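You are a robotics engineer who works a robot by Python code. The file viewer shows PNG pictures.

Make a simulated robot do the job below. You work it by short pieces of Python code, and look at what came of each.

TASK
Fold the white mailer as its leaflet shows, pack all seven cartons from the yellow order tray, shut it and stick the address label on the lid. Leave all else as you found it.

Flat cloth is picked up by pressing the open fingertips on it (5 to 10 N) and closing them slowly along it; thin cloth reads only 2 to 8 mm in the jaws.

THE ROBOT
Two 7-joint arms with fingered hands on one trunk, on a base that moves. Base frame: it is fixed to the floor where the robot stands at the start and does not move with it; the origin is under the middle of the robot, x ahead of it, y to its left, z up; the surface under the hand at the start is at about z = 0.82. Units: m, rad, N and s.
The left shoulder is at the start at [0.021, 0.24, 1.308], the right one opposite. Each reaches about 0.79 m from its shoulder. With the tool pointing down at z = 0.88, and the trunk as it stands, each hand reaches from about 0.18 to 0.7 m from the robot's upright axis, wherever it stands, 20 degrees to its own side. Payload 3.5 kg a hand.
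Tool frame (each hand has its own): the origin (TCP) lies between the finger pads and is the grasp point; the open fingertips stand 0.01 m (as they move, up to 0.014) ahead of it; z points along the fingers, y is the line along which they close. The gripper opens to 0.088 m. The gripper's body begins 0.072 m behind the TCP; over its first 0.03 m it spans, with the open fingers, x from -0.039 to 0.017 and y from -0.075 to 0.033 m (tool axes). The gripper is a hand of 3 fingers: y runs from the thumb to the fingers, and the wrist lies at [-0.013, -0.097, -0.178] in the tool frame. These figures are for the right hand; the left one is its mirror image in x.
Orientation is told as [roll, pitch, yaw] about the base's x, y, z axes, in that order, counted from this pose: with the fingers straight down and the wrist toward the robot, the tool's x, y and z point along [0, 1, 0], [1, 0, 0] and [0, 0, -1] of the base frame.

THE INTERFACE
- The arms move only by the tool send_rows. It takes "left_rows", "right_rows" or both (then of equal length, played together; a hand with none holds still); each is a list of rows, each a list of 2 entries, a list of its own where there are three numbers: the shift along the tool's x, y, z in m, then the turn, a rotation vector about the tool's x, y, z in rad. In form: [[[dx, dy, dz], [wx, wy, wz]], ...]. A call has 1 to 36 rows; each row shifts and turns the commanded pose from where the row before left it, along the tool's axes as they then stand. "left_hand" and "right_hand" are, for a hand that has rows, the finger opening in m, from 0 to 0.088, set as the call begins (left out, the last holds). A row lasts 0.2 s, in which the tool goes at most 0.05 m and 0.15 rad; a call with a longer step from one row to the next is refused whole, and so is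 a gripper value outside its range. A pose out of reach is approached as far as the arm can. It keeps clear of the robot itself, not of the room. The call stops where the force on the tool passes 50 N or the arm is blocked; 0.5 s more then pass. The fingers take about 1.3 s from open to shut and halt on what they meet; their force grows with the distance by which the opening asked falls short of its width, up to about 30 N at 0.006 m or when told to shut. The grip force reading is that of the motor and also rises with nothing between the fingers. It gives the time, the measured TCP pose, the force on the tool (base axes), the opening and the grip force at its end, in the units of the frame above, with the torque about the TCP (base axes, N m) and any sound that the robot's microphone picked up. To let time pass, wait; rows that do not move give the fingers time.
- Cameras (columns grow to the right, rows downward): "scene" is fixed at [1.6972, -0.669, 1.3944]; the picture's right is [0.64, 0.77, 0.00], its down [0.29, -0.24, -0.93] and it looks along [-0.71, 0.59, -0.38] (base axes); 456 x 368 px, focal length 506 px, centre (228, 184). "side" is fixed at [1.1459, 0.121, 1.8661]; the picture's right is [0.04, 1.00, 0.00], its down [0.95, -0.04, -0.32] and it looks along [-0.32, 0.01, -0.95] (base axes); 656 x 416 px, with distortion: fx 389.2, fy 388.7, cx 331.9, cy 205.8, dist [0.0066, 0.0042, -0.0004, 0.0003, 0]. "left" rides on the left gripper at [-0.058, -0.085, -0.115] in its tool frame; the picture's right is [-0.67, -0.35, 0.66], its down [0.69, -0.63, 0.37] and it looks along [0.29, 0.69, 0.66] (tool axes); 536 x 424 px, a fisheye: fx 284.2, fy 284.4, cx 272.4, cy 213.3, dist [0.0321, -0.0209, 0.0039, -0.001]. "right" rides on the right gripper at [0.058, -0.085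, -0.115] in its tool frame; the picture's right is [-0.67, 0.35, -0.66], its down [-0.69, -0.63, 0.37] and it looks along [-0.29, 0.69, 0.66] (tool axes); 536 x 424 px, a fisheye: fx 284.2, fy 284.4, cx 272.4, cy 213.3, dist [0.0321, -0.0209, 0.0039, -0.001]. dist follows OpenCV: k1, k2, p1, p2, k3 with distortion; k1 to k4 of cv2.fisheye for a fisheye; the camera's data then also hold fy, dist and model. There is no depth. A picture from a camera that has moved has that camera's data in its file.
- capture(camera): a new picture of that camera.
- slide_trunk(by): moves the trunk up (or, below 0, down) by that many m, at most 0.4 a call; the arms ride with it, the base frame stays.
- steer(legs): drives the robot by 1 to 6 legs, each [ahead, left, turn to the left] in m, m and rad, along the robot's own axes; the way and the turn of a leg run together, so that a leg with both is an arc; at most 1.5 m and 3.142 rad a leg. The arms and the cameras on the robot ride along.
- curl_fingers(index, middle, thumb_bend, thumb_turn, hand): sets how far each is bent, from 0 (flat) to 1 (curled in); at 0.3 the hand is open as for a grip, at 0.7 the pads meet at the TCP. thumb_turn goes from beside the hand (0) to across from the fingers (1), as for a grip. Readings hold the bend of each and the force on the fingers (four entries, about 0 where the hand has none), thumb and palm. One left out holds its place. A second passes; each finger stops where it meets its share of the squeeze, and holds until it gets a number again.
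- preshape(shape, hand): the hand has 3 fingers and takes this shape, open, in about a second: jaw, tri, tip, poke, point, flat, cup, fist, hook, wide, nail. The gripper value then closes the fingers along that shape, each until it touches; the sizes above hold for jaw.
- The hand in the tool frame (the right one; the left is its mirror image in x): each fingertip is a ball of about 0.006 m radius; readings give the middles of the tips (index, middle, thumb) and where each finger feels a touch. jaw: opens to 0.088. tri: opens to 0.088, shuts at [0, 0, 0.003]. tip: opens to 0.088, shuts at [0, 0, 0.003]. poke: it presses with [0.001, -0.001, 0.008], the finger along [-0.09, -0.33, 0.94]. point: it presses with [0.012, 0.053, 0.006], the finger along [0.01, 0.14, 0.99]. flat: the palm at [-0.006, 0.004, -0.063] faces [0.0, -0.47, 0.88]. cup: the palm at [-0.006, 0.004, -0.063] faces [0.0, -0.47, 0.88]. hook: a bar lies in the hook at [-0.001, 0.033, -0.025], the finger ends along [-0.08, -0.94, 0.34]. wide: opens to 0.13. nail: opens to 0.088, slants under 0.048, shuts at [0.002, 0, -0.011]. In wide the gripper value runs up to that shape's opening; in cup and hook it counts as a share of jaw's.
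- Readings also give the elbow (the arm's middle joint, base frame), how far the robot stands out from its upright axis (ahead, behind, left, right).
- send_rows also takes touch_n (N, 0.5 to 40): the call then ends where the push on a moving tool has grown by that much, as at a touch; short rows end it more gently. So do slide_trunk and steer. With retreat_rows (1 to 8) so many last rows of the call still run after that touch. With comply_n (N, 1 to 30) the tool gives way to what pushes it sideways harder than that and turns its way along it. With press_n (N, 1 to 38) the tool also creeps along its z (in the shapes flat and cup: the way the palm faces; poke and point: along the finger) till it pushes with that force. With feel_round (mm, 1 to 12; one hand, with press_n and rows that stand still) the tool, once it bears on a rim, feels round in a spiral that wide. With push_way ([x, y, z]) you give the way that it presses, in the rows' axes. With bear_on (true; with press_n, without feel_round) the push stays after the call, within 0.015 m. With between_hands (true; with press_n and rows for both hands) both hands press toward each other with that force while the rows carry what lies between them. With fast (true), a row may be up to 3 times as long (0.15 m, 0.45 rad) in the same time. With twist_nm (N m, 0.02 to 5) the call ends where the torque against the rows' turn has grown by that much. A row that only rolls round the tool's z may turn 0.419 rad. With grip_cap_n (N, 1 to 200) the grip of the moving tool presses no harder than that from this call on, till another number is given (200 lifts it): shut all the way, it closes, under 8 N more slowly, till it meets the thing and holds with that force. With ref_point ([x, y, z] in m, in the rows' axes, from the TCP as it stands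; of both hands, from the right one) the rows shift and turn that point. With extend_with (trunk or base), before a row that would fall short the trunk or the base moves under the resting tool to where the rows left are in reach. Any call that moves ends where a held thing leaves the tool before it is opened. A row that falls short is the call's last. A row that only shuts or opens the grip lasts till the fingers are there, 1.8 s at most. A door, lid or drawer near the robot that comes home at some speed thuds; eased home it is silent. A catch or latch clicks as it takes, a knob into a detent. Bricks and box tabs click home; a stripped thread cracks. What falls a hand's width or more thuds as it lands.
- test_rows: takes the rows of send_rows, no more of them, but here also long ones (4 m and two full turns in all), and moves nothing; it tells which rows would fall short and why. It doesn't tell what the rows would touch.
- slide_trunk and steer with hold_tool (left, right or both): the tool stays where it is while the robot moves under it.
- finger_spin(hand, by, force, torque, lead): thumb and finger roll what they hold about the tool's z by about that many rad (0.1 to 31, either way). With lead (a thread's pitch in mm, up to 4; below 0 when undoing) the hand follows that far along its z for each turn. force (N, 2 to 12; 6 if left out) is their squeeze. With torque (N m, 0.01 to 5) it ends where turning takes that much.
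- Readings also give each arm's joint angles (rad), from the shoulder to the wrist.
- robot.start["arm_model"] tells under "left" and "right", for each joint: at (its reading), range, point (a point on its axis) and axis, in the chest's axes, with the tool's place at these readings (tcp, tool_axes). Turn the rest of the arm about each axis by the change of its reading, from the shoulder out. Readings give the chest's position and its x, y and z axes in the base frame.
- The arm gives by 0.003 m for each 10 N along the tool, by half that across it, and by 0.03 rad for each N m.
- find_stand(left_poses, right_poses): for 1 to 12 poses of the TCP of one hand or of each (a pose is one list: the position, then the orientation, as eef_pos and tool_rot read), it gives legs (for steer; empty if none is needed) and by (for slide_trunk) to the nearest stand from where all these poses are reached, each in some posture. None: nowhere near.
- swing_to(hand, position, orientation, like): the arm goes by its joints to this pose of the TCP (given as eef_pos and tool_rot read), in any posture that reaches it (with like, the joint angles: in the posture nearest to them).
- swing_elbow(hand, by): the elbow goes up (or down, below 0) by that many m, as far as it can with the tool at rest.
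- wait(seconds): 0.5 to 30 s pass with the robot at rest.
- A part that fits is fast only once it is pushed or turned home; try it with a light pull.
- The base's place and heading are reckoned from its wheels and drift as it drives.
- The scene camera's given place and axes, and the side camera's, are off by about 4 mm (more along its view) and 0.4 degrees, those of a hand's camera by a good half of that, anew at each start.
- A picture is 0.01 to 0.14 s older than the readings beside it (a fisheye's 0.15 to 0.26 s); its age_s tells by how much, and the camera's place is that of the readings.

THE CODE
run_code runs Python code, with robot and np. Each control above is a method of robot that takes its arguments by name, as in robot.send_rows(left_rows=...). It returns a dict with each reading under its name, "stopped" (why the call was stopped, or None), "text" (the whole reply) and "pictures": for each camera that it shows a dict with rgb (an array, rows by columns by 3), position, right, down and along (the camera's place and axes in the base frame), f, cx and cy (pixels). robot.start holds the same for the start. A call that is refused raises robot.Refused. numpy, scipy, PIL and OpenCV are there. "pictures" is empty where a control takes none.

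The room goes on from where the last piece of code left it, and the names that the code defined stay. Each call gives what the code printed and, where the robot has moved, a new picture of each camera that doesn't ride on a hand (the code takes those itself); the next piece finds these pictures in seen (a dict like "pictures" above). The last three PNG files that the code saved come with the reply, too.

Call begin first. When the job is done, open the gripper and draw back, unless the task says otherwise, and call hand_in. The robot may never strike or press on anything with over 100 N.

Request:
begin()

```text
The code runs in /workdir/runs/start0.
time_s: 0.0
left_eef_pos: [0.4068, 0.1887, 1.0658]
left_tool_rot: [-0.001, 0.002, 0.0]
left_ft_force: [-0.2, -1.0, -0.6]
left_torque: [0.0, -0.01, 0.02]
left_gripper_width: 0.0878
left_grasp_force: 0.1
left_shape: jaw
left_bend: [0.3, 0.3, 0.3, 0.97]
left_finger forces: [0.0, 0.1, 0.0, 0.0, 0.0, 0.0]
left_fingertips: [[-0.0046, 0.0492, 0.0026], [0.0092, 0.05, 0.0029], [0.0002, -0.0498, 0.0008]]
left_joint angles: [0.29, -0.089, -0.012, 2.281, 0.796, -2.431, 0.941]
left_elbow: [0.1221, 0.2065, 1.0248]
right_eef_pos: [0.4499, -0.1835, 1.0152]
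right_tool_rot: [0.001, 0.001, 0.0]
right_ft_force: [0.1, 0.4, 0.4]
right_torque: [0.02, 0.0, -0.04]
right_gripper_width: 0.0874
right_grasp_force: 0.1
right_shape: jaw
right_bend: [0.3, 0.3, 0.3, 0.97]
right_finger forces: [0.0, 0.0, 0.0, 0.1, 0.0, 0.1]
right_fingertips: [[0.0048, 0.0488, 0.0023], [-0.009, 0.0502, 0.0025], [-0.0003, -0.0504, 0.0009]]
right_joint angles: [0.318, 0.26, -0.227, 2.059, 0.799, -2.044, 1.084]
right_elbow: [0.1363, -0.3061, 1.0347]
trunk travel left (down, up): [-0.381, 0.074]
robot x, y, heading: [-0.003, -0.0021, -0.002]
stands out: [0.514, 0.23, 0.302, 0.368]
chest position: [-0.0237, -0.0007, 1.3063]
chest axes: [[0.9998, 0.0, -0.0173], [0.0, 1.0, 0.0003], [0.0173, -0.0003, 0.9998]]
at 0 s; pictures: scene, side
```

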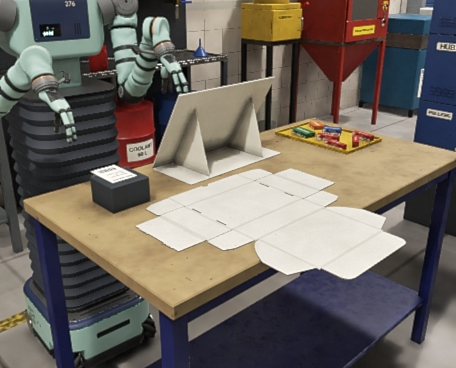

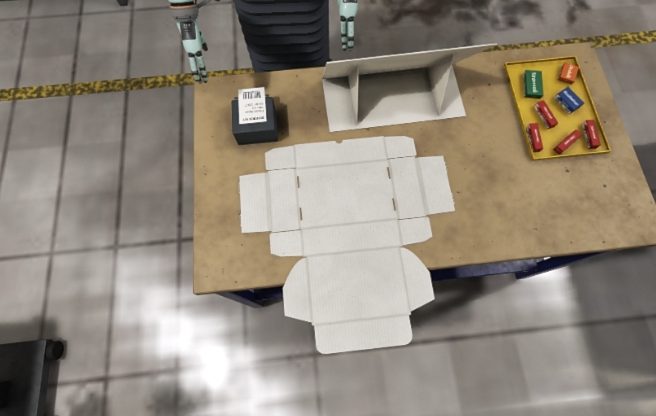

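```python
from PIL import Image
import cv2, json
print(robot.start.keys())
for k,v in robot.start['pictures'].items():
    print(k,{a:(b if a!='rgb' else b.shape) for a,b in v.items()})
print(robot.start['arm_model'])
def save(p,name,s=2,crop=None):
    im=p['rgb'] if isinstance(p,dict) else p
    if crop: im=im[crop[1]:crop[3],crop[0]:crop[2]]
    im=cv2.resize(im,None,fx=s,fy=s,interpolation=cv2.INTER_CUBIC)
    Image.fromarray(im).save(name)
L=robot.capture(camera='left'); R=robot.capture(camera='right')
print(L.keys())
l=L['pictures']['left']; r=R['pictures']['right']
print({a:(b if a!='rgb' else b.shape) for a,b in l.items()})
save(l,'l.png'); save(r,'r.png')
save(robot.start['pictures']['side'],'s.png',3,(180,20,656,380))
```

```text
dict_keys(['stopped', 'text', 'time_s', 'left_eef_pos', 'left_tool_rot', 'left_ft_force', 'left_torque', 'left_gripper_width', 'left_grasp_force', 'left_shape', 'left_bend', 'left_finger forces', 'left_fingertips', 'left_joint angles', 'left_elbow', 'right_eef_pos', 'right_tool_rot', 'right_ft_force', 'right_torque', 'right_gripper_width', 'right_grasp_force', 'right_shape', 'right_bend', 'right_finger forces', 'right_fingertips', 'right_joint angles', 'right_elbow', 'trunk travel left (down, up)', 'robot x, y, heading', 'stands out', 'chest position', 'chest axes', 'pictures', 'arm_model'])
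scene {'position': array([ 1.6972, -0.669 ,  1.3944]), 'right': array([0.6397, 0.7687, 0.    ]), 'down': array([ 0.2883, -0.24  , -0.927 ]), 'along': array([-0.7125,  0.593 , -0.3751]), 'f': 505.5, 'cx': 228.0, 'cy': 184.0, 'age_s': 0.076, 'rgb': (368, 456, 3)}
right {'position': array([ 0.3641, -0.125 ,  1.1301]), 'right': array([ 0.3495, -0.669 ,  0.6559]), 'down': array([-0.6296, -0.6862, -0.3643]), 'along': array([ 0.6938, -0.2857, -0.6611]), 'f': 284.2, 'cx': 272.4, 'cy': 213.3, 'fy': 284.4, 'dist': array([ 0.0321, -0.0209,  0.0039, -0.001 ]), 'model': 'fisheye', 'age_s': 0.173, 'rgb': (424, 536, 3)}
left {'position': array([0.322 , 0.1284, 1.179 ]), 'right': array([-0.3502, -0.6693, -0.6552]), 'down': array([-0.6304,  0.6858, -0.3637]), 'along': array([ 0.6929,  0.2856, -0.6621]), 'f': 284.2, 'cx': 272.4, 'cy': 213.3, 'fy': 284.4, 'dist': array([ 0.0321, -0.0209,  0.0039, -0.001 ]), 'model': 'fisheye', 'age_s': 0.232, 'rgb': (424, 536, 3)}
side {'position': array([1.1459, 0.121 , 1.8661]), 'right': array([0.0426, 0.9991, 0.    ]), 'down': array([ 0.9466, -0.0404, -0.32  ]), 'along': array([-0.3197,  0.0136, -0.9474]), 'f': 389.2, 'cx': 331.9, 'cy': 205.8, 'fy': 388.7, 'dist': array([ 0.0066,  0.0042, -0.0004,  0.0003,  0.    ]), 'model': 'radial', 'age_s': 0.076, 'rgb': (416, 656, 3)}
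{'left': {'at': [0.2899, -0.08954, -0.01204, 2.28167, 0.79535, -2.43107, 0.94038], 'range': [[-1.15192, 2.96706], [-0.40143, 2.56563], [-2.56563, 2.56563], [0.03491, 2.51327], [-2.86234, 2.86234], [-2.86234, 2.86234], [-3.00197, 3.00197]], 'point': [[0.038, 0.1733, 0.0011], [0.0437, 0.2405, 0.0019], [0.0678, 0.2314, -0.0847], [0.1514, 0.2073, -0.2788], [0.2257, 0.2026, -0.2183], [0.3329, 0.2012, -0.0561], [0.3667, 0.2012, -0.0995]], 'axis': [[0.0004, -0.9554, -0.2953], [0.9579, -0.0844, 0.2745], [-0.2659, 0.1011, 0.9587], [-0.1202, -0.9902, 0.0711], [-0.5513, 0.007, -0.8343], [-0.8591, -0.5105, -0.0361], [-0.6154, 0.0002, 0.7882]], 'slides': [False, False, False, False, False, False, False], 'tcp': [0.4328, 0.1885, -0.2323], 'tool_axes': [[0.0, 1.0, -0.0003], [0.9999, 0.0, 0.0172], [0.0172, -0.0003, -0.9999]]}, 'right': {'at': [0.31765, 0.26075, -0.22707, 2.05984, 0.79988, -2.04448, 1.08367], 'range': [[-1.15192, 2.96706], [-0.40143, 2.56563], [-2.56563, 2.56563], [0.03491, 2.51327], [-2.86234, 2.86234], [-2.86234, 2.86234], [-3.00197, 3.00197]], 'point': [[0.038, -0.1727, 0.0012], [0.0443, -0.2398, 0.0022], [0.0726, -0.2617, -0.0807], [0.1653, -0.3042, -0.2675], [0.2468, -0.2709, -0.2294], [0.3765, -0.1959, -0.1055], [0.4104, -0.196, -0.1488]], 'axis': [[-0.0004, -0.9553, 0.2958], [-0.9495, -0.0924, -0.2998], [0.3135, -0.2433, -0.9179], [0.2254, -0.9199, 0.3208], [0.6671, 0.3857, 0.6374], [0.9107, -0.4058, 0.0772], [0.6156, -0.0008, -0.788]], 'slides': [False, False, False, False, False, False, False], 'tcp': [0.4765, -0.1834, -0.2816], 'tool_axes': [[0.0005, 1.0, -0.0006], [0.9999, -0.0005, 0.0174], [0.0174, -0.0006, -0.9999]]}}
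dict_keys(['stopped', 'text', 'taken', 'pictures'])
{'position': array([0.322 , 0.1284, 1.179 ]), 'right': array([-0.3502, -0.6693, -0.6552]), 'down': array([-0.6304,  0.6858, -0.3637]), 'along': array([ 0.6929,  0.2856, -0.6621]), 'f': 284.2, 'cx': 272.4, 'cy': 213.3, 'fy': 284.4, 'dist': array([ 0.0321, -0.0209,  0.0039, -0.001 ]), 'model': 'fisheye', 'age_s': 0.232, 'rgb': (424, 536, 3)}
at 0 s; pictures: l.png, r.png, s.png
```

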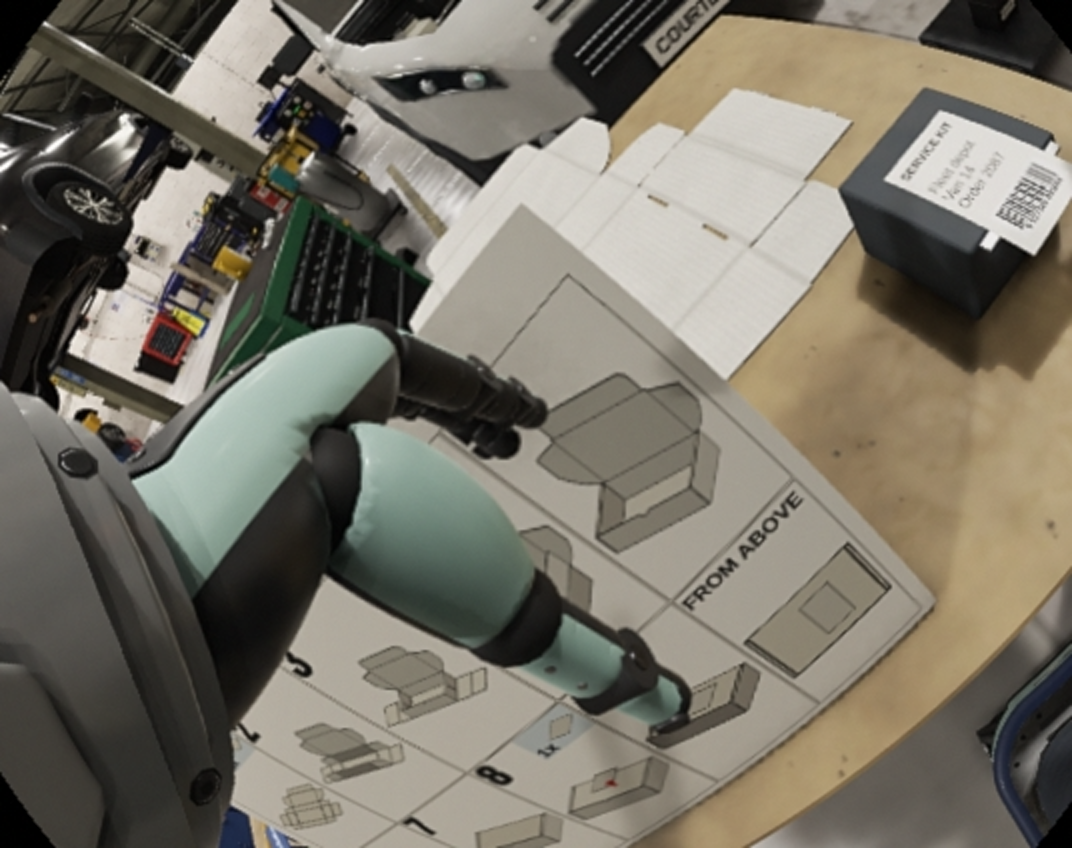

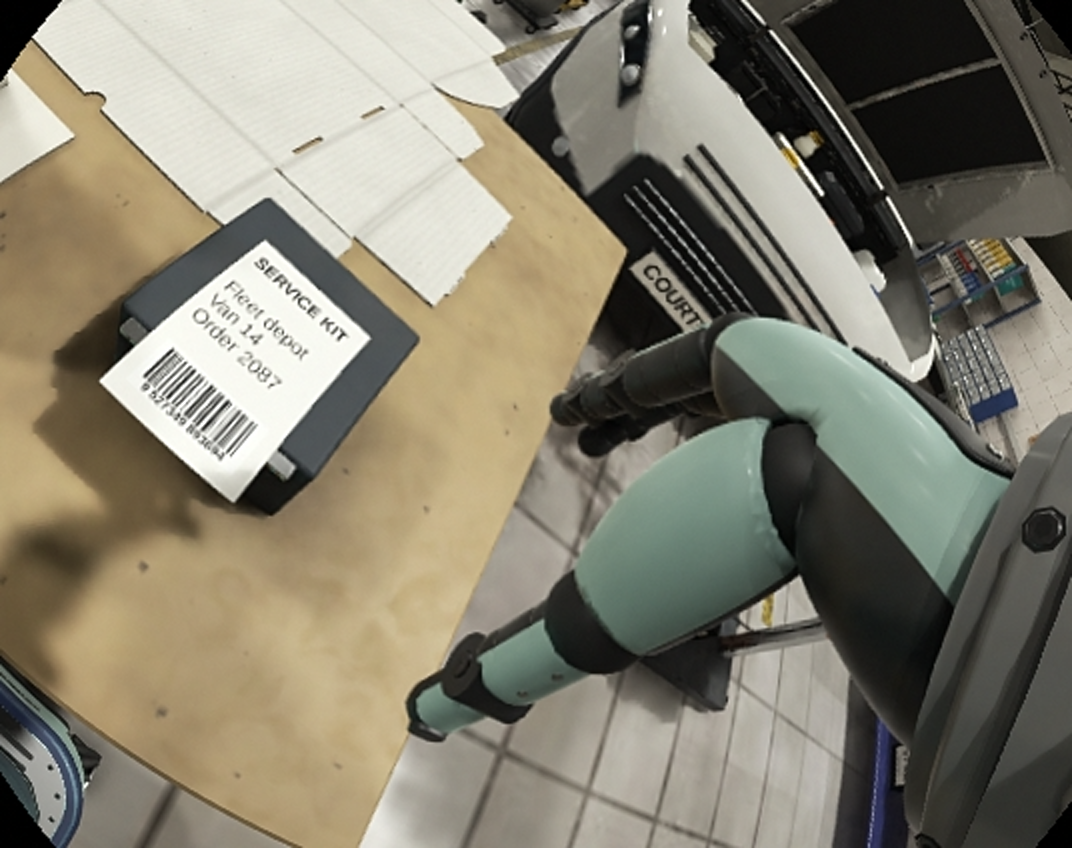

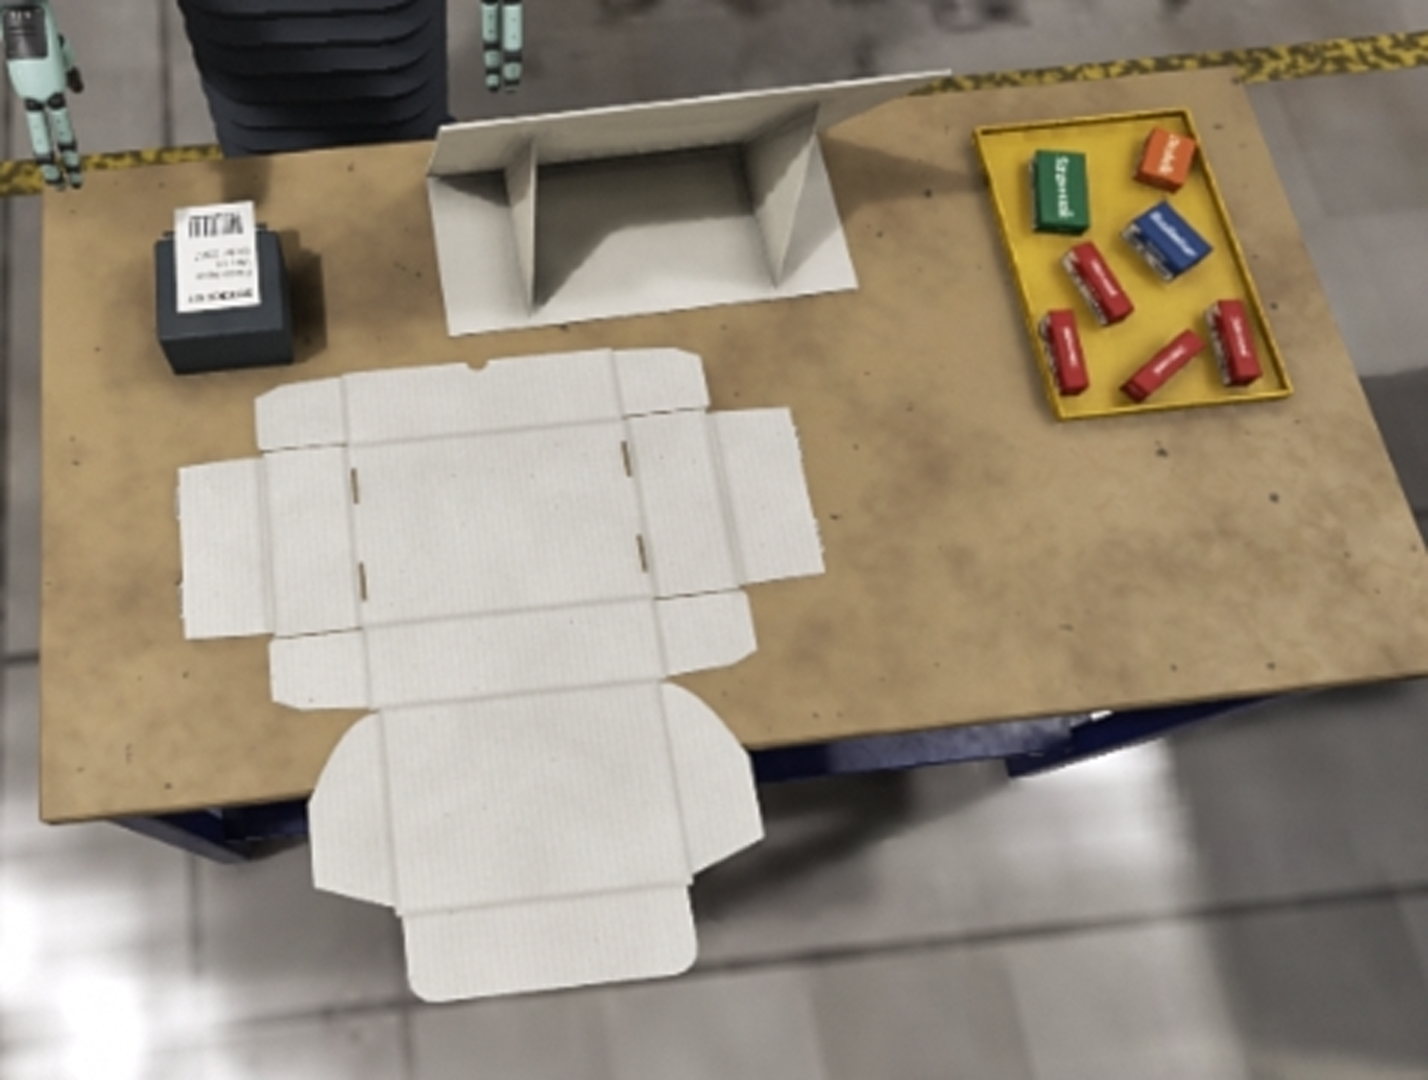

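```python
from scipy.spatial.transform import Rotation as Rot
def camR(p): 
    R=np.array([p['right'],p['down'],p['along']],float)
    u,s,vt=np.linalg.svd(R); return u@vt
def proj(p,X):
    X=np.asarray(X,float); sh=X.shape[:-1]
    c=(X.reshape(-1,3)-p['position'])@camR(p).T
    fx=p['f']; fy=p.get('fy',fx); m=p.get('model',None)
    if m=='fisheye':
        r=np.hypot(c[:,0],c[:,1]); th=np.arctan2(r,c[:,2]); k=p['dist']
        td=th*(1+k[0]*th**2+k[1]*th**4+k[2]*th**6+k[3]*th**8)
        x=c[:,0]/np.maximum(r,1e-9)*td; y=c[:,1]/np.maximum(r,1e-9)*td
        x[th>1.45]=1e3
    else:
        x=c[:,0]/c[:,2]; y=c[:,1]/c[:,2]
        if m=='radial':
            k1,k2,p1,p2,k3=p['dist']; r2=x*x+y*y; g=1+k1*r2+k2*r2**2+k3*r2**3
            x,y=x*g+2*p1*x*y+p2*(r2+2*x*x), y*g+p1*(r2+2*y*y)+2*p2*x*y
    return np.stack([fx*x+p['cx'],fy*y+p['cy']],-1).reshape(sh+(2,))
def ray(p,u,v):
    fx=p['f']; fy=p.get('fy',fx); m=p.get('model',None)
    x=(u-p['cx'])/fx; y=(v-p['cy'])/fy
    if m=='fisheye':
        td=np.hypot(x,y); th=td; k=p['dist']
        for i in range(20): th=td/(1+k[0]*th**2+k[1]*th**4+k[2]*th**6+k[3]*th**8)
        d=np.array([x/max(td,1e-9)*np.sin(th),y/max(td,1e-9)*np.sin(th),np.cos(th)])
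    else:
        if m=='radial':
            K=np.array([[fx,0,p['cx']],[0,fy,p['cy']],[0,0,1]])
            x,y=cv2.undistortPoints(np.array([[[u,v]]],float),K,np.array(p['dist'])).ravel()
        d=np.array([x,y,1.]); d/=np.linalg.norm(d)
    return camR(p).T@d
def onz(p,u,v,z=0.82):
    d=ray(p,u,v); return p['position']+d*(z-p['position'][2])/d[2]
def tri(*obs):
    A=np.zeros((3,3)); b=np.zeros(3)
    for p,u,v in obs:
        d=ray(p,u,v); M=np.eye(3)-np.outer(d,d); A+=M; b+=M@p['position']
    X=np.linalg.solve(A,b)
    return X,[round(float(np.linalg.norm(np.cross(X-p['position'],ray(p,u,v)))),4) for p,u,v in obs]
def planeview(p,o,eu,ev,w,h,res):
    uu,vv=np.meshgrid(np.arange(int(w/res))*res,np.arange(int(h/res))*res)
    X=np.asarray(o)+uu[...,None]*np.asarray(eu)+vv[...,None]*np.asarray(ev)
    q=proj(p,X).astype(np.float32)
    return cv2.remap(p['rgb'],q[...,0],q[...,1],cv2.INTER_CUBIC)
def top(p,name,x0,x1,y0,y1,z=0.82,res=0.001,grid=0.05):
    # picture up = +x, left=+y
    im=planeview(p,[x1,y1,z],[0,-1,0],[-1,0,0],y1-y0,x1-x0,res).copy()
    if grid:
        ov=im.copy()
        for x in np.arange(np.ceil(x0/grid)*grid,x1,grid):
            v=int(round((x1-x)/res)); cv2.line(ov,(0,v),(im.shape[1],v),(0,160,255),1); cv2.putText(im,'%.2f'%x,(2,v-2),0,0.4,(255,0,0),1); cv2.putText(ov,'%.2f'%x,(2,v-2),0,0.4,(255,0,0),1)
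        for y in np.arange(np.ceil(y0/grid)*grid,y1,grid):
            u=int(round((y1-y)/res)); cv2.line(ov,(u,0),(u,im.shape[0]),(0,160,255),1); cv2.putText(im,'%.2f'%y,(u+2,12),0,0.4,(255,0,0),1); cv2.putText(ov,'%.2f'%y,(u+2,12),0,0.4,(255,0,0),1)
        im=cv2.addWeighted(im,0.7,ov,0.3,0)
    if name: Image.fromarray(im).save(name)
    return im
S0=robot.start['pictures']['side']; C0=robot.start['pictures']['scene']
top(S0,'t.png',0.3,1.25,-0.35,1.0)
save(C0,'c.png',3)
```

```text
at 0 s; pictures: t.png, c.png
```

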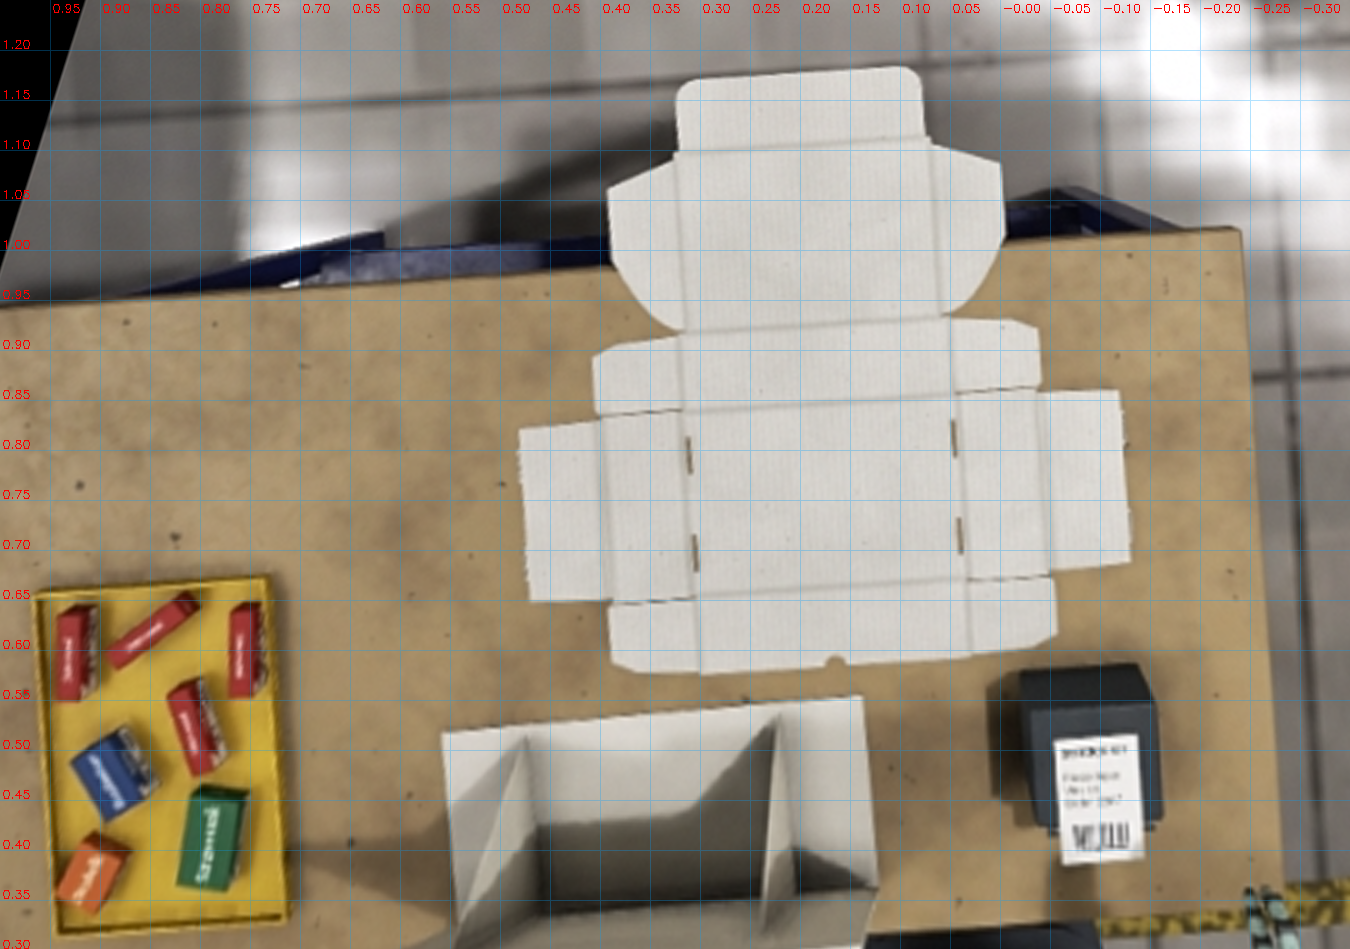

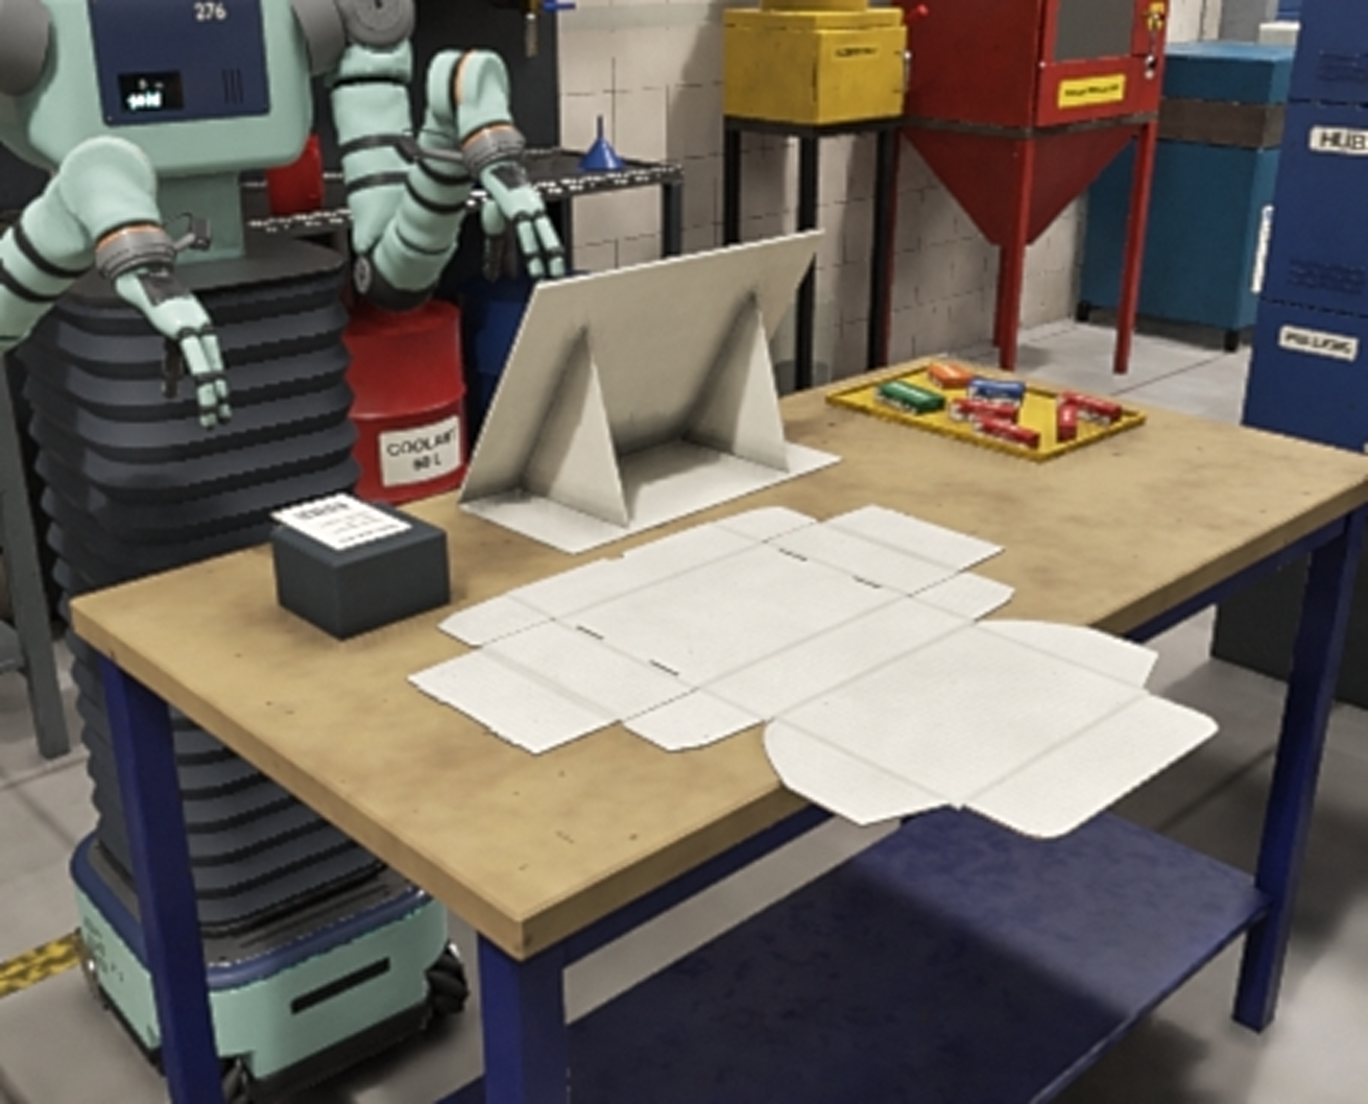

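```python
TR=tri((C0,180,95),(S0,326.7,62.3)); TL=tri((C0,274,77.3),(S0,496.7,44)); BR=tri((C0,154,166.7),(S0,322.7,79.3))
print(TR,TL,BR)
print(tri((C0,575/3,552/3),(S0,449/3+180,334/3+20)), tri((C0,840/3,459/3),(S0,857/3+180,287/3+20)))
print('table corner',tri((C0,522/3,920/3),(S0,41/3+180,820/3+20)), tri((C0,73/3,600/3),(S0,44/3+180,168/3+20)))
print('lid',tri((C0,962/3,806/3),(S0,400/3+180,913/3+20)))
print('blank corner',tri((C0,535/3,752/3),(S0,186/3+180,638/3+20)))
R0=np.array([[0,1,0],[1,0,0],[0,0,-1.]]).T
def rpy2R(r): return Rot.from_euler('xyz',r).as_matrix()@R0
def R2rpy(R): return Rot.from_matrix(R@R0.T).as_euler('xyz')
ST=dict(robot.start)
def upd(r):
    for k,v in r.items():
        if k not in('pictures',): ST[k]=v
    return r
def pose(h): return np.array(ST[h+'_eef_pos'],float), rpy2R(ST[h+'_tool_rot'])
print(pose('left'))
l=robot.start['pictures']['left']
eu=(TR[0]-TL[0]); W=np.linalg.norm(eu); eu/=W; ev=BR[0]-TR[0]; H=np.linalg.norm(ev); ev-=eu*(ev@eu); ev/=np.linalg.norm(ev)
print(W,H,eu,ev)
LEAF=(TL[0]-0.02*eu-0.02*ev,eu,ev,W+0.04,H+0.04)
Image.fromarray(planeview(l,*LEAF,0.0004)).save('leaf.png')
```

```text
(array([0.52024057, 0.13471941, 1.09137084]), [0.0006, 0.0006]) (array([0.47904833, 0.5511657 , 1.08728311]), [0.0034, 0.0034]) (array([0.37769791, 0.12336361, 0.83770355]), [0.0021, 0.0021])
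(array([0.55969826, 0.13856163, 0.83117896]), [0.001, 0.001]) (array([0.51982622, 0.55341331, 0.82834582]), [0.0038, 0.0038])
table corner (array([ 1.02083511, -0.23767176,  0.82294657]), [0.0006, 0.0006]) (array([ 0.34103358, -0.28057541,  0.82431255]), [0.0007, 0.0007])
lid (array([1.11220161, 0.07434661, 0.82641368]), [0.0009, 0.0009])
blank corner (array([ 0.86165683, -0.11595186,  0.82901119]), [0.0023, 0.0023])
(array([0.4068, 0.1887, 1.0658]), array([[-1.99999833e-06,  9.99998000e-01, -1.99999767e-03],
       [ 9.99999500e-01,  0.00000000e+00, -9.99999833e-04],
       [-9.99997833e-04, -1.99999867e-03, -9.99997500e-01]]))
0.41849852979185176 0.291194880124647 [ 0.09842863 -0.99509618  0.00976762] [-0.48782716 -0.05680319 -0.87109015]
at 0 s; pictures: leaf.png
```

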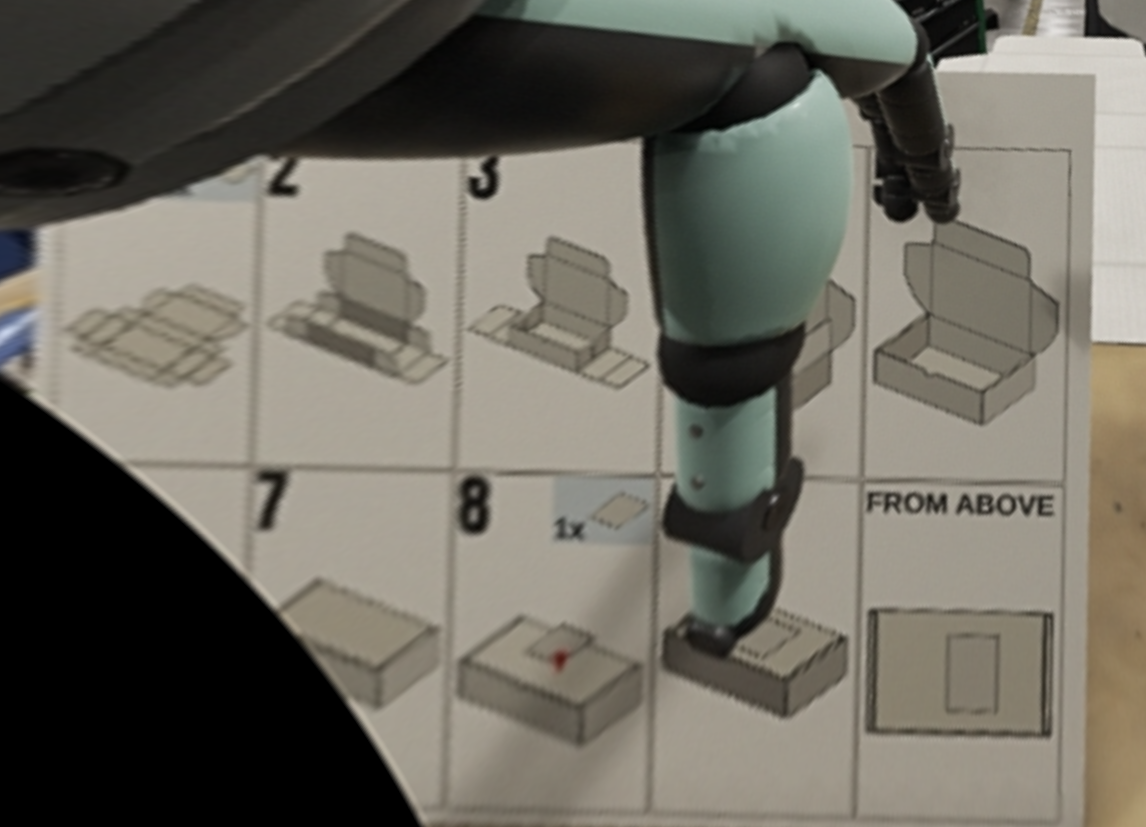

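```python
def mkrows(p0,R0_,way,step=0.04,ang=0.13,nmin=1):
    # way: list of (p,R) or (p,R,n)
    rows=[]; p=np.array(p0,float); R=R0_.copy()
    for w in way:
        p1=np.array(w[0],float) if w[0] is not None else p; R1=w[1] if w[1] is not None else R
        rv=Rot.from_matrix(R.T@R1).as_rotvec()
        n=w[2] if len(w)>2 else max(nmin,int(np.ceil(np.linalg.norm(p1-p)/step-1e-6)),int(np.ceil(np.linalg.norm(rv)/ang-1e-6)))
        d=(p1-p)/n
        for i in range(n):
            rows.append([(R.T@d).tolist(),(rv/n).tolist()]); R=R@Rot.from_rotvec(rv/n).as_matrix()
        p=p1; R=R1
    return rows
def brief(r,hs=('left','right')):
    s='t=%.1f stop=%s'%(r.get('time_s',0),r.get('stopped'))
    for h in hs:
        if h+'_eef_pos' in r:
            s+='\n %s p=%s rpy=%s F=%s w=%.4f g=%.1f ff=%s'%(h[0],np.round(r[h+'_eef_pos'],4).tolist(),np.round(r[h+'_tool_rot'],3).tolist(),np.round(r[h+'_ft_force'],1).tolist(),r[h+'_gripper_width'],r[h+'_grasp_force'],np.round(r[h+'_finger forces'],1).tolist())
    known=('time_s','left_','right_','trunk travel','robot x','stands out','chest ')
    ex=[t for t in r['text'].split('\n') if t.strip() and not t.startswith(known)]
    if ex: s+='\n  | '+' | '.join(ex)
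    print(s)
def go(h,p=None,R=None,way=None,step=0.04,ang=0.13,grip=None,q=False,hold=0,**kw):
    p0,Rc=pose(h)
    rows=mkrows(p0,Rc,way if way is not None else [(p,R)],step,ang)+[[[0,0,0],[0,0,0]]]*hold
    r=None
    for i in range(0,len(rows),36):
        a={h+'_rows':rows[i:i+36]}
        if grip is not None and i==0: a[h+'_hand']=grip
        r=upd(robot.send_rows(**a,**kw))
        if r['stopped']: break
    if not q: brief(r,(h,))
    return r
def cap(c): return robot.capture(camera=c)['pictures'][c]
r=go('left',way=[([0.34,0.19,1.13],None),([0.33,0.36,1.13],None)])
print(r['text'])
l1=cap('left')
r=go('left',[0.33,0.52,1.13])
l2=cap('left')
Image.fromarray(planeview(l1,*LEAF,0.0004)).save('leaf1.png');Image.fromarray(planeview(l2,*LEAF,0.0004)).save('leaf2.png')
```

```text
t=2.1 stop=None
 l p=[0.356, 0.1902, 1.1162] rpy=[-0.001, 0.002, 0.0] F=[0.1, 0.0, 0.1] w=0.0878 g=0.0 ff=[0.1, 0.1, 0.0, 0.1, 0.0, 0.0]
  | left hand out of reach, approached as far as the arm can: row 3 (row 3: joint 4, 6 at its end (1 is at the shoulder); short by 0.02 m and 0.0 rad) | left joints allow a turn about the tool's z of: [2.618, -0.349]
time_s: 2.1
left_eef_pos: [0.356, 0.1902, 1.1162]
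left_tool_rot: [-0.001, 0.002, 0.0]
left_ft_force: [0.1, 0.0, 0.1]
left_torque: [-0.01, 0.02, 0.0]
left_gripper_width: 0.0878
left_grasp_force: 0.0
left_shape: jaw
left_bend: [0.3, 0.3, 0.3, 0.97]
left_finger forces: [0.1, 0.1, 0.0, 0.1, 0.0, 0.0]
left_fingertips: [[-0.0046, 0.0492, 0.0026], [0.0092, 0.05, 0.0029], [0.0002, -0.0498, 0.0008]]
left_joint angles: [0.471, 0.609, -0.314, 2.513, 1.784, -2.85, 2.136]
left_elbow: [0.1779, 0.3929, 1.0968]
left hand out of reach, approached as far as the arm can: row 3 (row 3: joint 4, 6 at its end (1 is at the shoulder); short by 0.02 m and 0.0 rad)
right_eef_pos: [0.4499, -0.1832, 1.0151]
right_tool_rot: [0.001, 0.001, 0.0]
right_ft_force: [0.0, 1.1, -0.8]
right_torque: [-0.02, -0.01, 0.0]
right_gripper_width: 0.0875
right_grasp_force: 0.0
right_shape: jaw
right_bend: [0.3, 0.3, 0.3, 0.97]
right_finger forces: [0.0, 0.0, 0.0, 0.1, 0.1, 0.0]
right_fingertips: [[0.0048, 0.0488, 0.0023], [-0.009, 0.0502, 0.0025], [-0.0003, -0.0504, 0.0009]]
right_joint angles: [0.318, 0.26, -0.227, 2.061, 0.801, -2.046, 1.084]
right_elbow: [0.1363, -0.3061, 1.0347]
left joints allow a turn about the tool's z of: [2.618, -0.349]
trunk travel left (down, up): [-0.381, 0.074]
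robot x, y, heading: [-0.003, -0.0021, -0.002]
stands out: [0.514, 0.23, 0.465, 0.367]
chest position: [-0.0221, 0.0001, 1.3067]
chest axes: [[0.9998, 0.0, -0.0177], [0.0, 1.0, -0.0002], [0.0177, 0.0002, 0.9998]]
t=3.3 stop=None
 l p=[0.3564, 0.2023, 1.119] rpy=[-0.001, 0.004, 0.0] F=[-0.1, -0.3, 0.1] w=0.0878 g=0.0 ff=[0.0, 0.1, 0.1, 0.0, 0.0, 0.0]
  | left hand out of reach, approached as far as the arm can: row 1 (row 1: joint 4, 6 at its end (1 is at the shoulder); short by 0.024 m and 0.0 rad) | left joints allow a turn about the tool's z of: [2.618, 0.0]
at 3 s; pictures: scene, side, leaf1.png, leaf2.png
```

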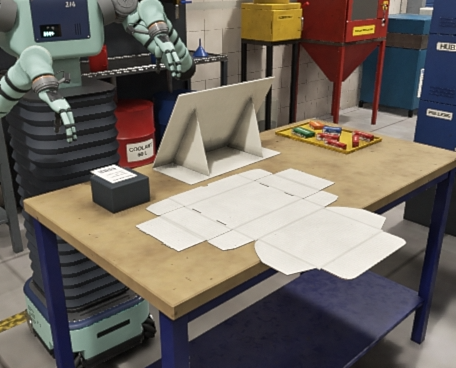

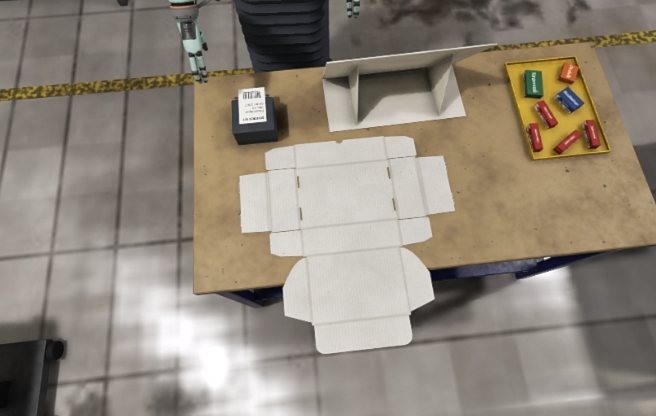

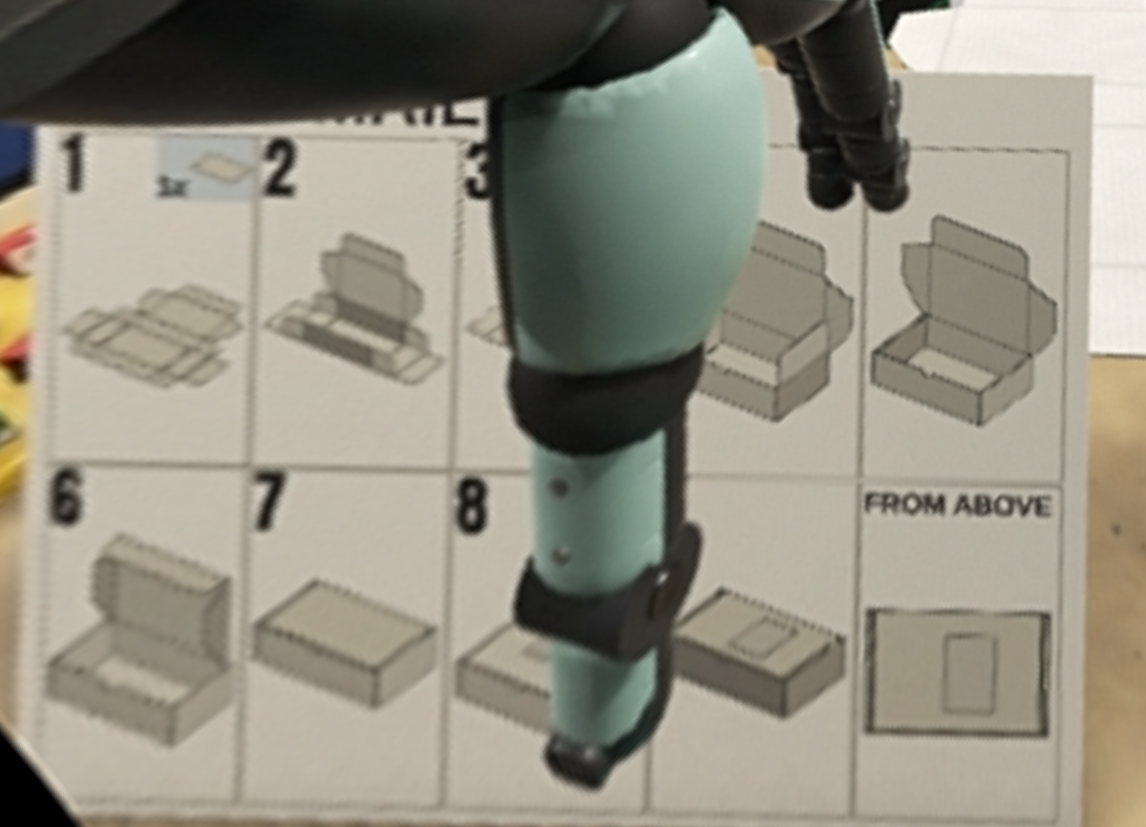

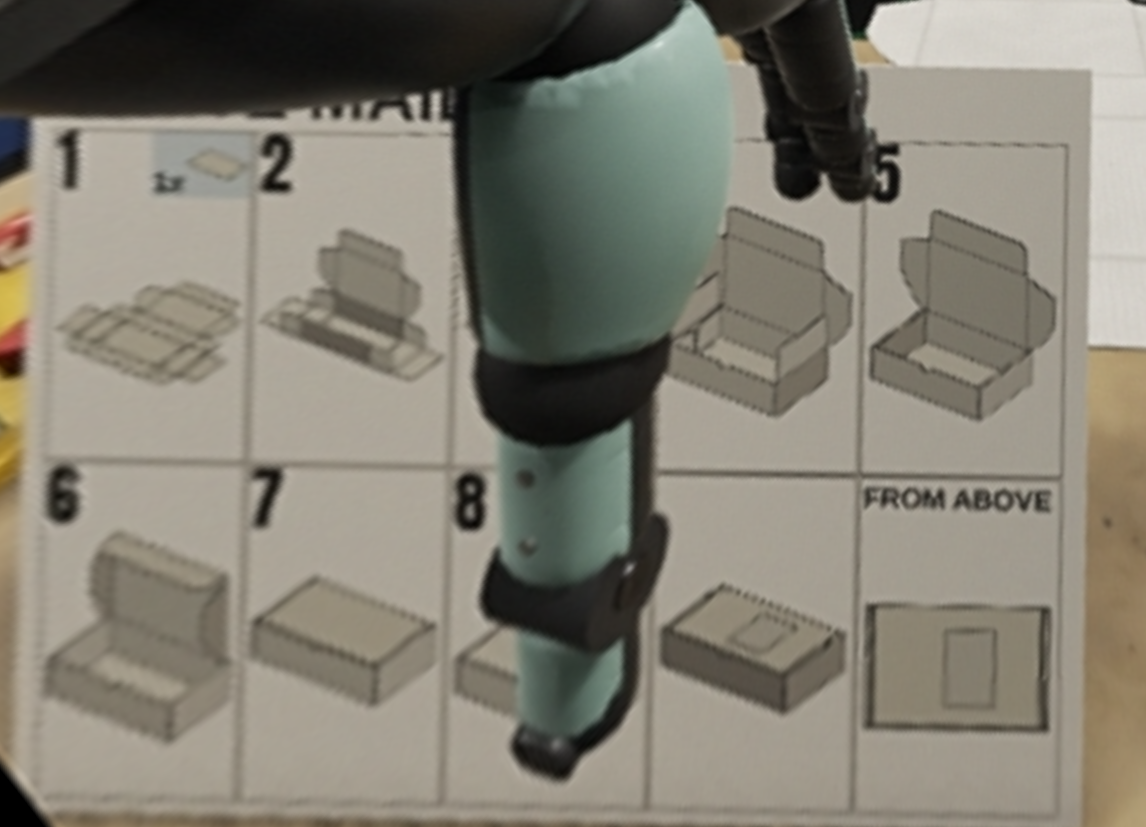

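```python
AM=robot.start['arm_model']
def chest():
    return np.array(ST['chest position'],float), np.array(ST['chest axes'],float).T
def _rot(a,t):
    K=np.array([[0,-a[2],a[1]],[a[2],0,-a[0]],[-a[1],a[0],0]]); return np.eye(3)+np.sin(t)*K+(1-np.cos(t))*K@K
MOD={}
for h in('left','right'):
    m=AM[h]; ax=np.array(m['axis']); ax/=np.linalg.norm(ax,axis=1)[:,None]
    T=np.array(m['tool_axes']).T; u,s,vt=np.linalg.svd(T)
    MOD[h]=dict(at=np.array(m['at']),ax=ax,pt=np.array(m['point']),tcp=np.array(m['tcp']),T=u@vt,rg=np.array(m['range']))
def fk(h,q,ch=None):
    m=MOD[h]; cp,cR=ch if ch is not None else chest()
    R=cR.copy(); t=cp.copy(); P=[];A=[]
    for i in range(7):
        p=R@m['pt'][i]+t; a=R@m['ax'][i]; P.append(p); A.append(a)
        Q=_rot(a,q[i]-m['at'][i]); R=Q@R; t=Q@(t-p)+p
    return R@m['tcp']+t, R@m['T'], np.array(P), np.array(A)
for h in('left','right'):
    p,R,P,A=fk(h,ST[h+'_joint angles']); print(p,R2rpy(R),pose(h)[0],P[3],ST[h+'_elbow'])
def ik(h,p,R,q0,ch=None,it=60,mg=0.03):
    m=MOD[h]; q=np.array(q0,float); lo=m['rg'][:,0]+mg; hi=m['rg'][:,1]-mg
    for k in range(it):
        pp,RR,P,A=fk(h,q,ch)
        e=np.r_[p-pp,0.3*Rot.from_matrix(R@RR.T).as_rotvec()]
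        if np.linalg.norm(e)<3e-4: break
        J=np.r_[np.cross(A,pp-P).T,0.3*A.T]
        free=np.ones(7,bool)
        for _ in range(3):
            Jf=J*free; dq=Jf.T@np.linalg.solve(Jf@Jf.T+4e-4*np.eye(6),e)
            bad=((q<=lo+1e-6)&(dq<0))|((q>=hi-1e-6)&(dq>0))
            if not bad.any(): break
            free&=~bad
        s=np.abs(dq).max()
        if s>0.4: dq*=0.4/s
        q=np.clip(q+dq,lo,hi)
    return q,np.linalg.norm(e)
print('cart',onz(S0,62,347,0.05),onz(S0,65,416,0.1))
print('table', onz(S0,592,43),onz(S0,655,243),onz(C0,455,152),onz(C0,310,119))
save(S0,'s.png',2)
```

```text
[0.35454378 0.20199496 1.12088587] [-0.00057     0.00132907 -0.00066161] [0.3564 0.2023 1.119 ] [0.17094116 0.39596352 1.09352001] [0.1697, 0.3932, 1.0939]
[ 0.4481686  -0.18390192  1.01668962] [-0.00124869  0.00080138 -0.00180752] [ 0.4497 -0.1831  1.0151] [ 0.13790191 -0.30364495  1.03505647] [0.1344, -0.3071, 1.0341]
cart [ 1.13445477 -1.05880478  0.05      ] [ 1.3984904  -0.96605762  0.1       ]
table [0.26578962 1.01211954 0.82      ] [0.93799748 1.01232252 0.82      ] [0.8921383  1.06151212 0.82      ] [0.24765576 1.01105437 0.82      ]
at 3 s; pictures: s.png
```

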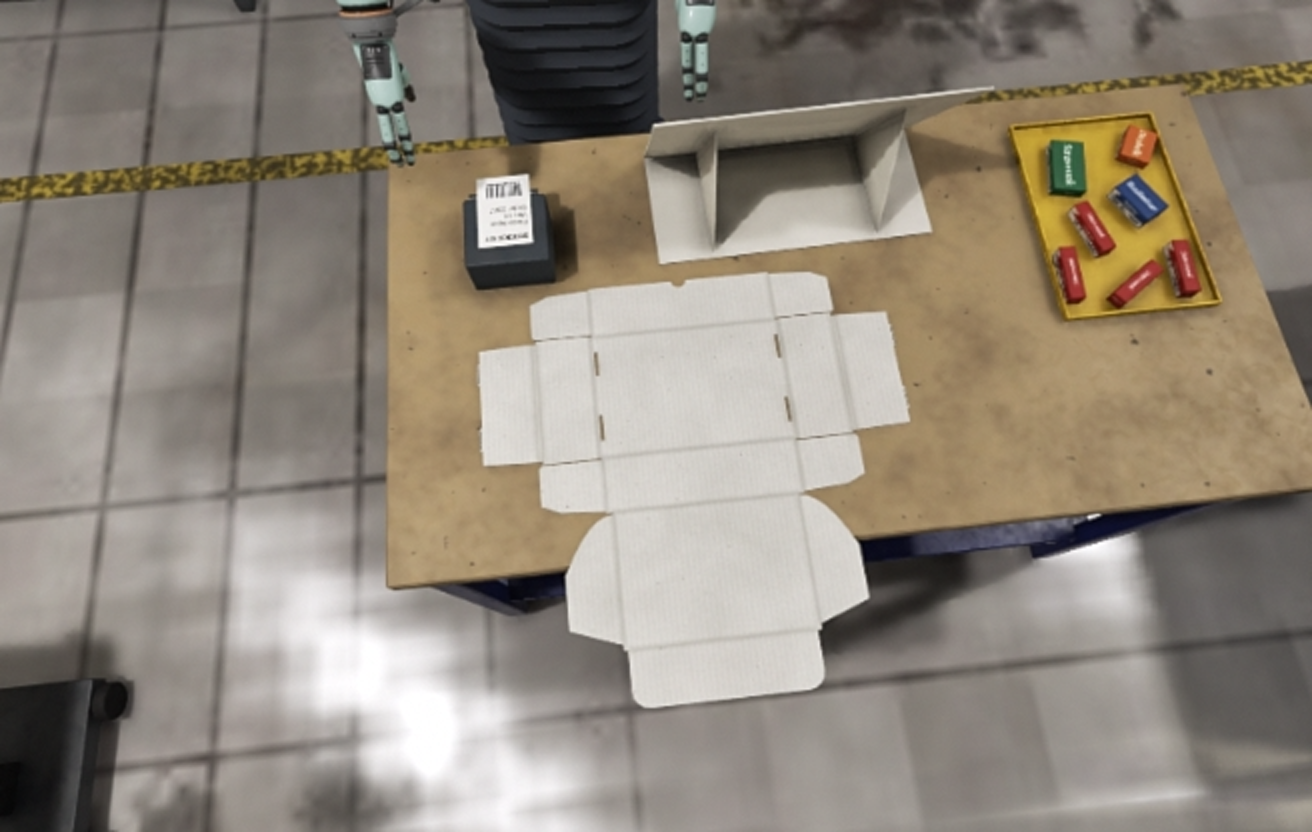

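```python
def steer(legs,**kw):
    r=upd(robot.steer(legs=legs,**kw)); brief(r); print(r['robot x, y, heading'],r['stands out']); return r
steer([[-0.06,0.0,0],[0,0.2,0]])
l1=cap('left')
steer([[0,0.18,0]])
l2=cap('left'); r2=cap('right')
Image.fromarray(planeview(l1,*LEAF,0.0004)).save('leaf1.png');Image.fromarray(planeview(l2,*LEAF,0.0004)).save('leaf2.png');Image.fromarray(planeview(r2,*LEAF,0.0004)).save('leaf3.png')
```

```text
t=6.1 stop=None
 l p=[0.2961, 0.4032, 1.1187] rpy=[-0.002, 0.009, 0.0] F=[0.5, -0.1, -0.1] w=0.0878 g=0.2 ff=[0.0, 0.0, 0.0, 0.0, 0.0, 0.1]
 r p=[0.3885, 0.02, 1.015] rpy=[-0.001, 0.001, -0.002] F=[0.1, -0.2, 0.3] w=0.0875 g=0.0 ff=[0.0, 0.0, 0.0, 0.0, 0.0, 0.0]
[-0.06, 0.199, -0.005] [0.514, 0.249, 0.471, 0.365]
t=8.1 stop=None
 l p=[0.297, 0.586, 1.1202] rpy=[-0.002, 0.009, -0.002] F=[-0.1, -0.1, -0.3] w=0.0878 g=0.1 ff=[0.0, 0.0, 0.0, 0.0, 0.0, 0.1]
 r p=[0.3877, 0.1993, 1.0156] rpy=[-0.001, 0.001, -0.002] F=[-0.1, 0.0, 0.3] w=0.0875 g=0.0 ff=[0.1, 0.0, 0.0, 0.0, 0.0, 0.1]
[-0.064, 0.3829, -0.0] [0.514, 0.249, 0.472, 0.365]
at 8 s; pictures: scene, side, leaf1.png, leaf2.png, leaf3.png
```

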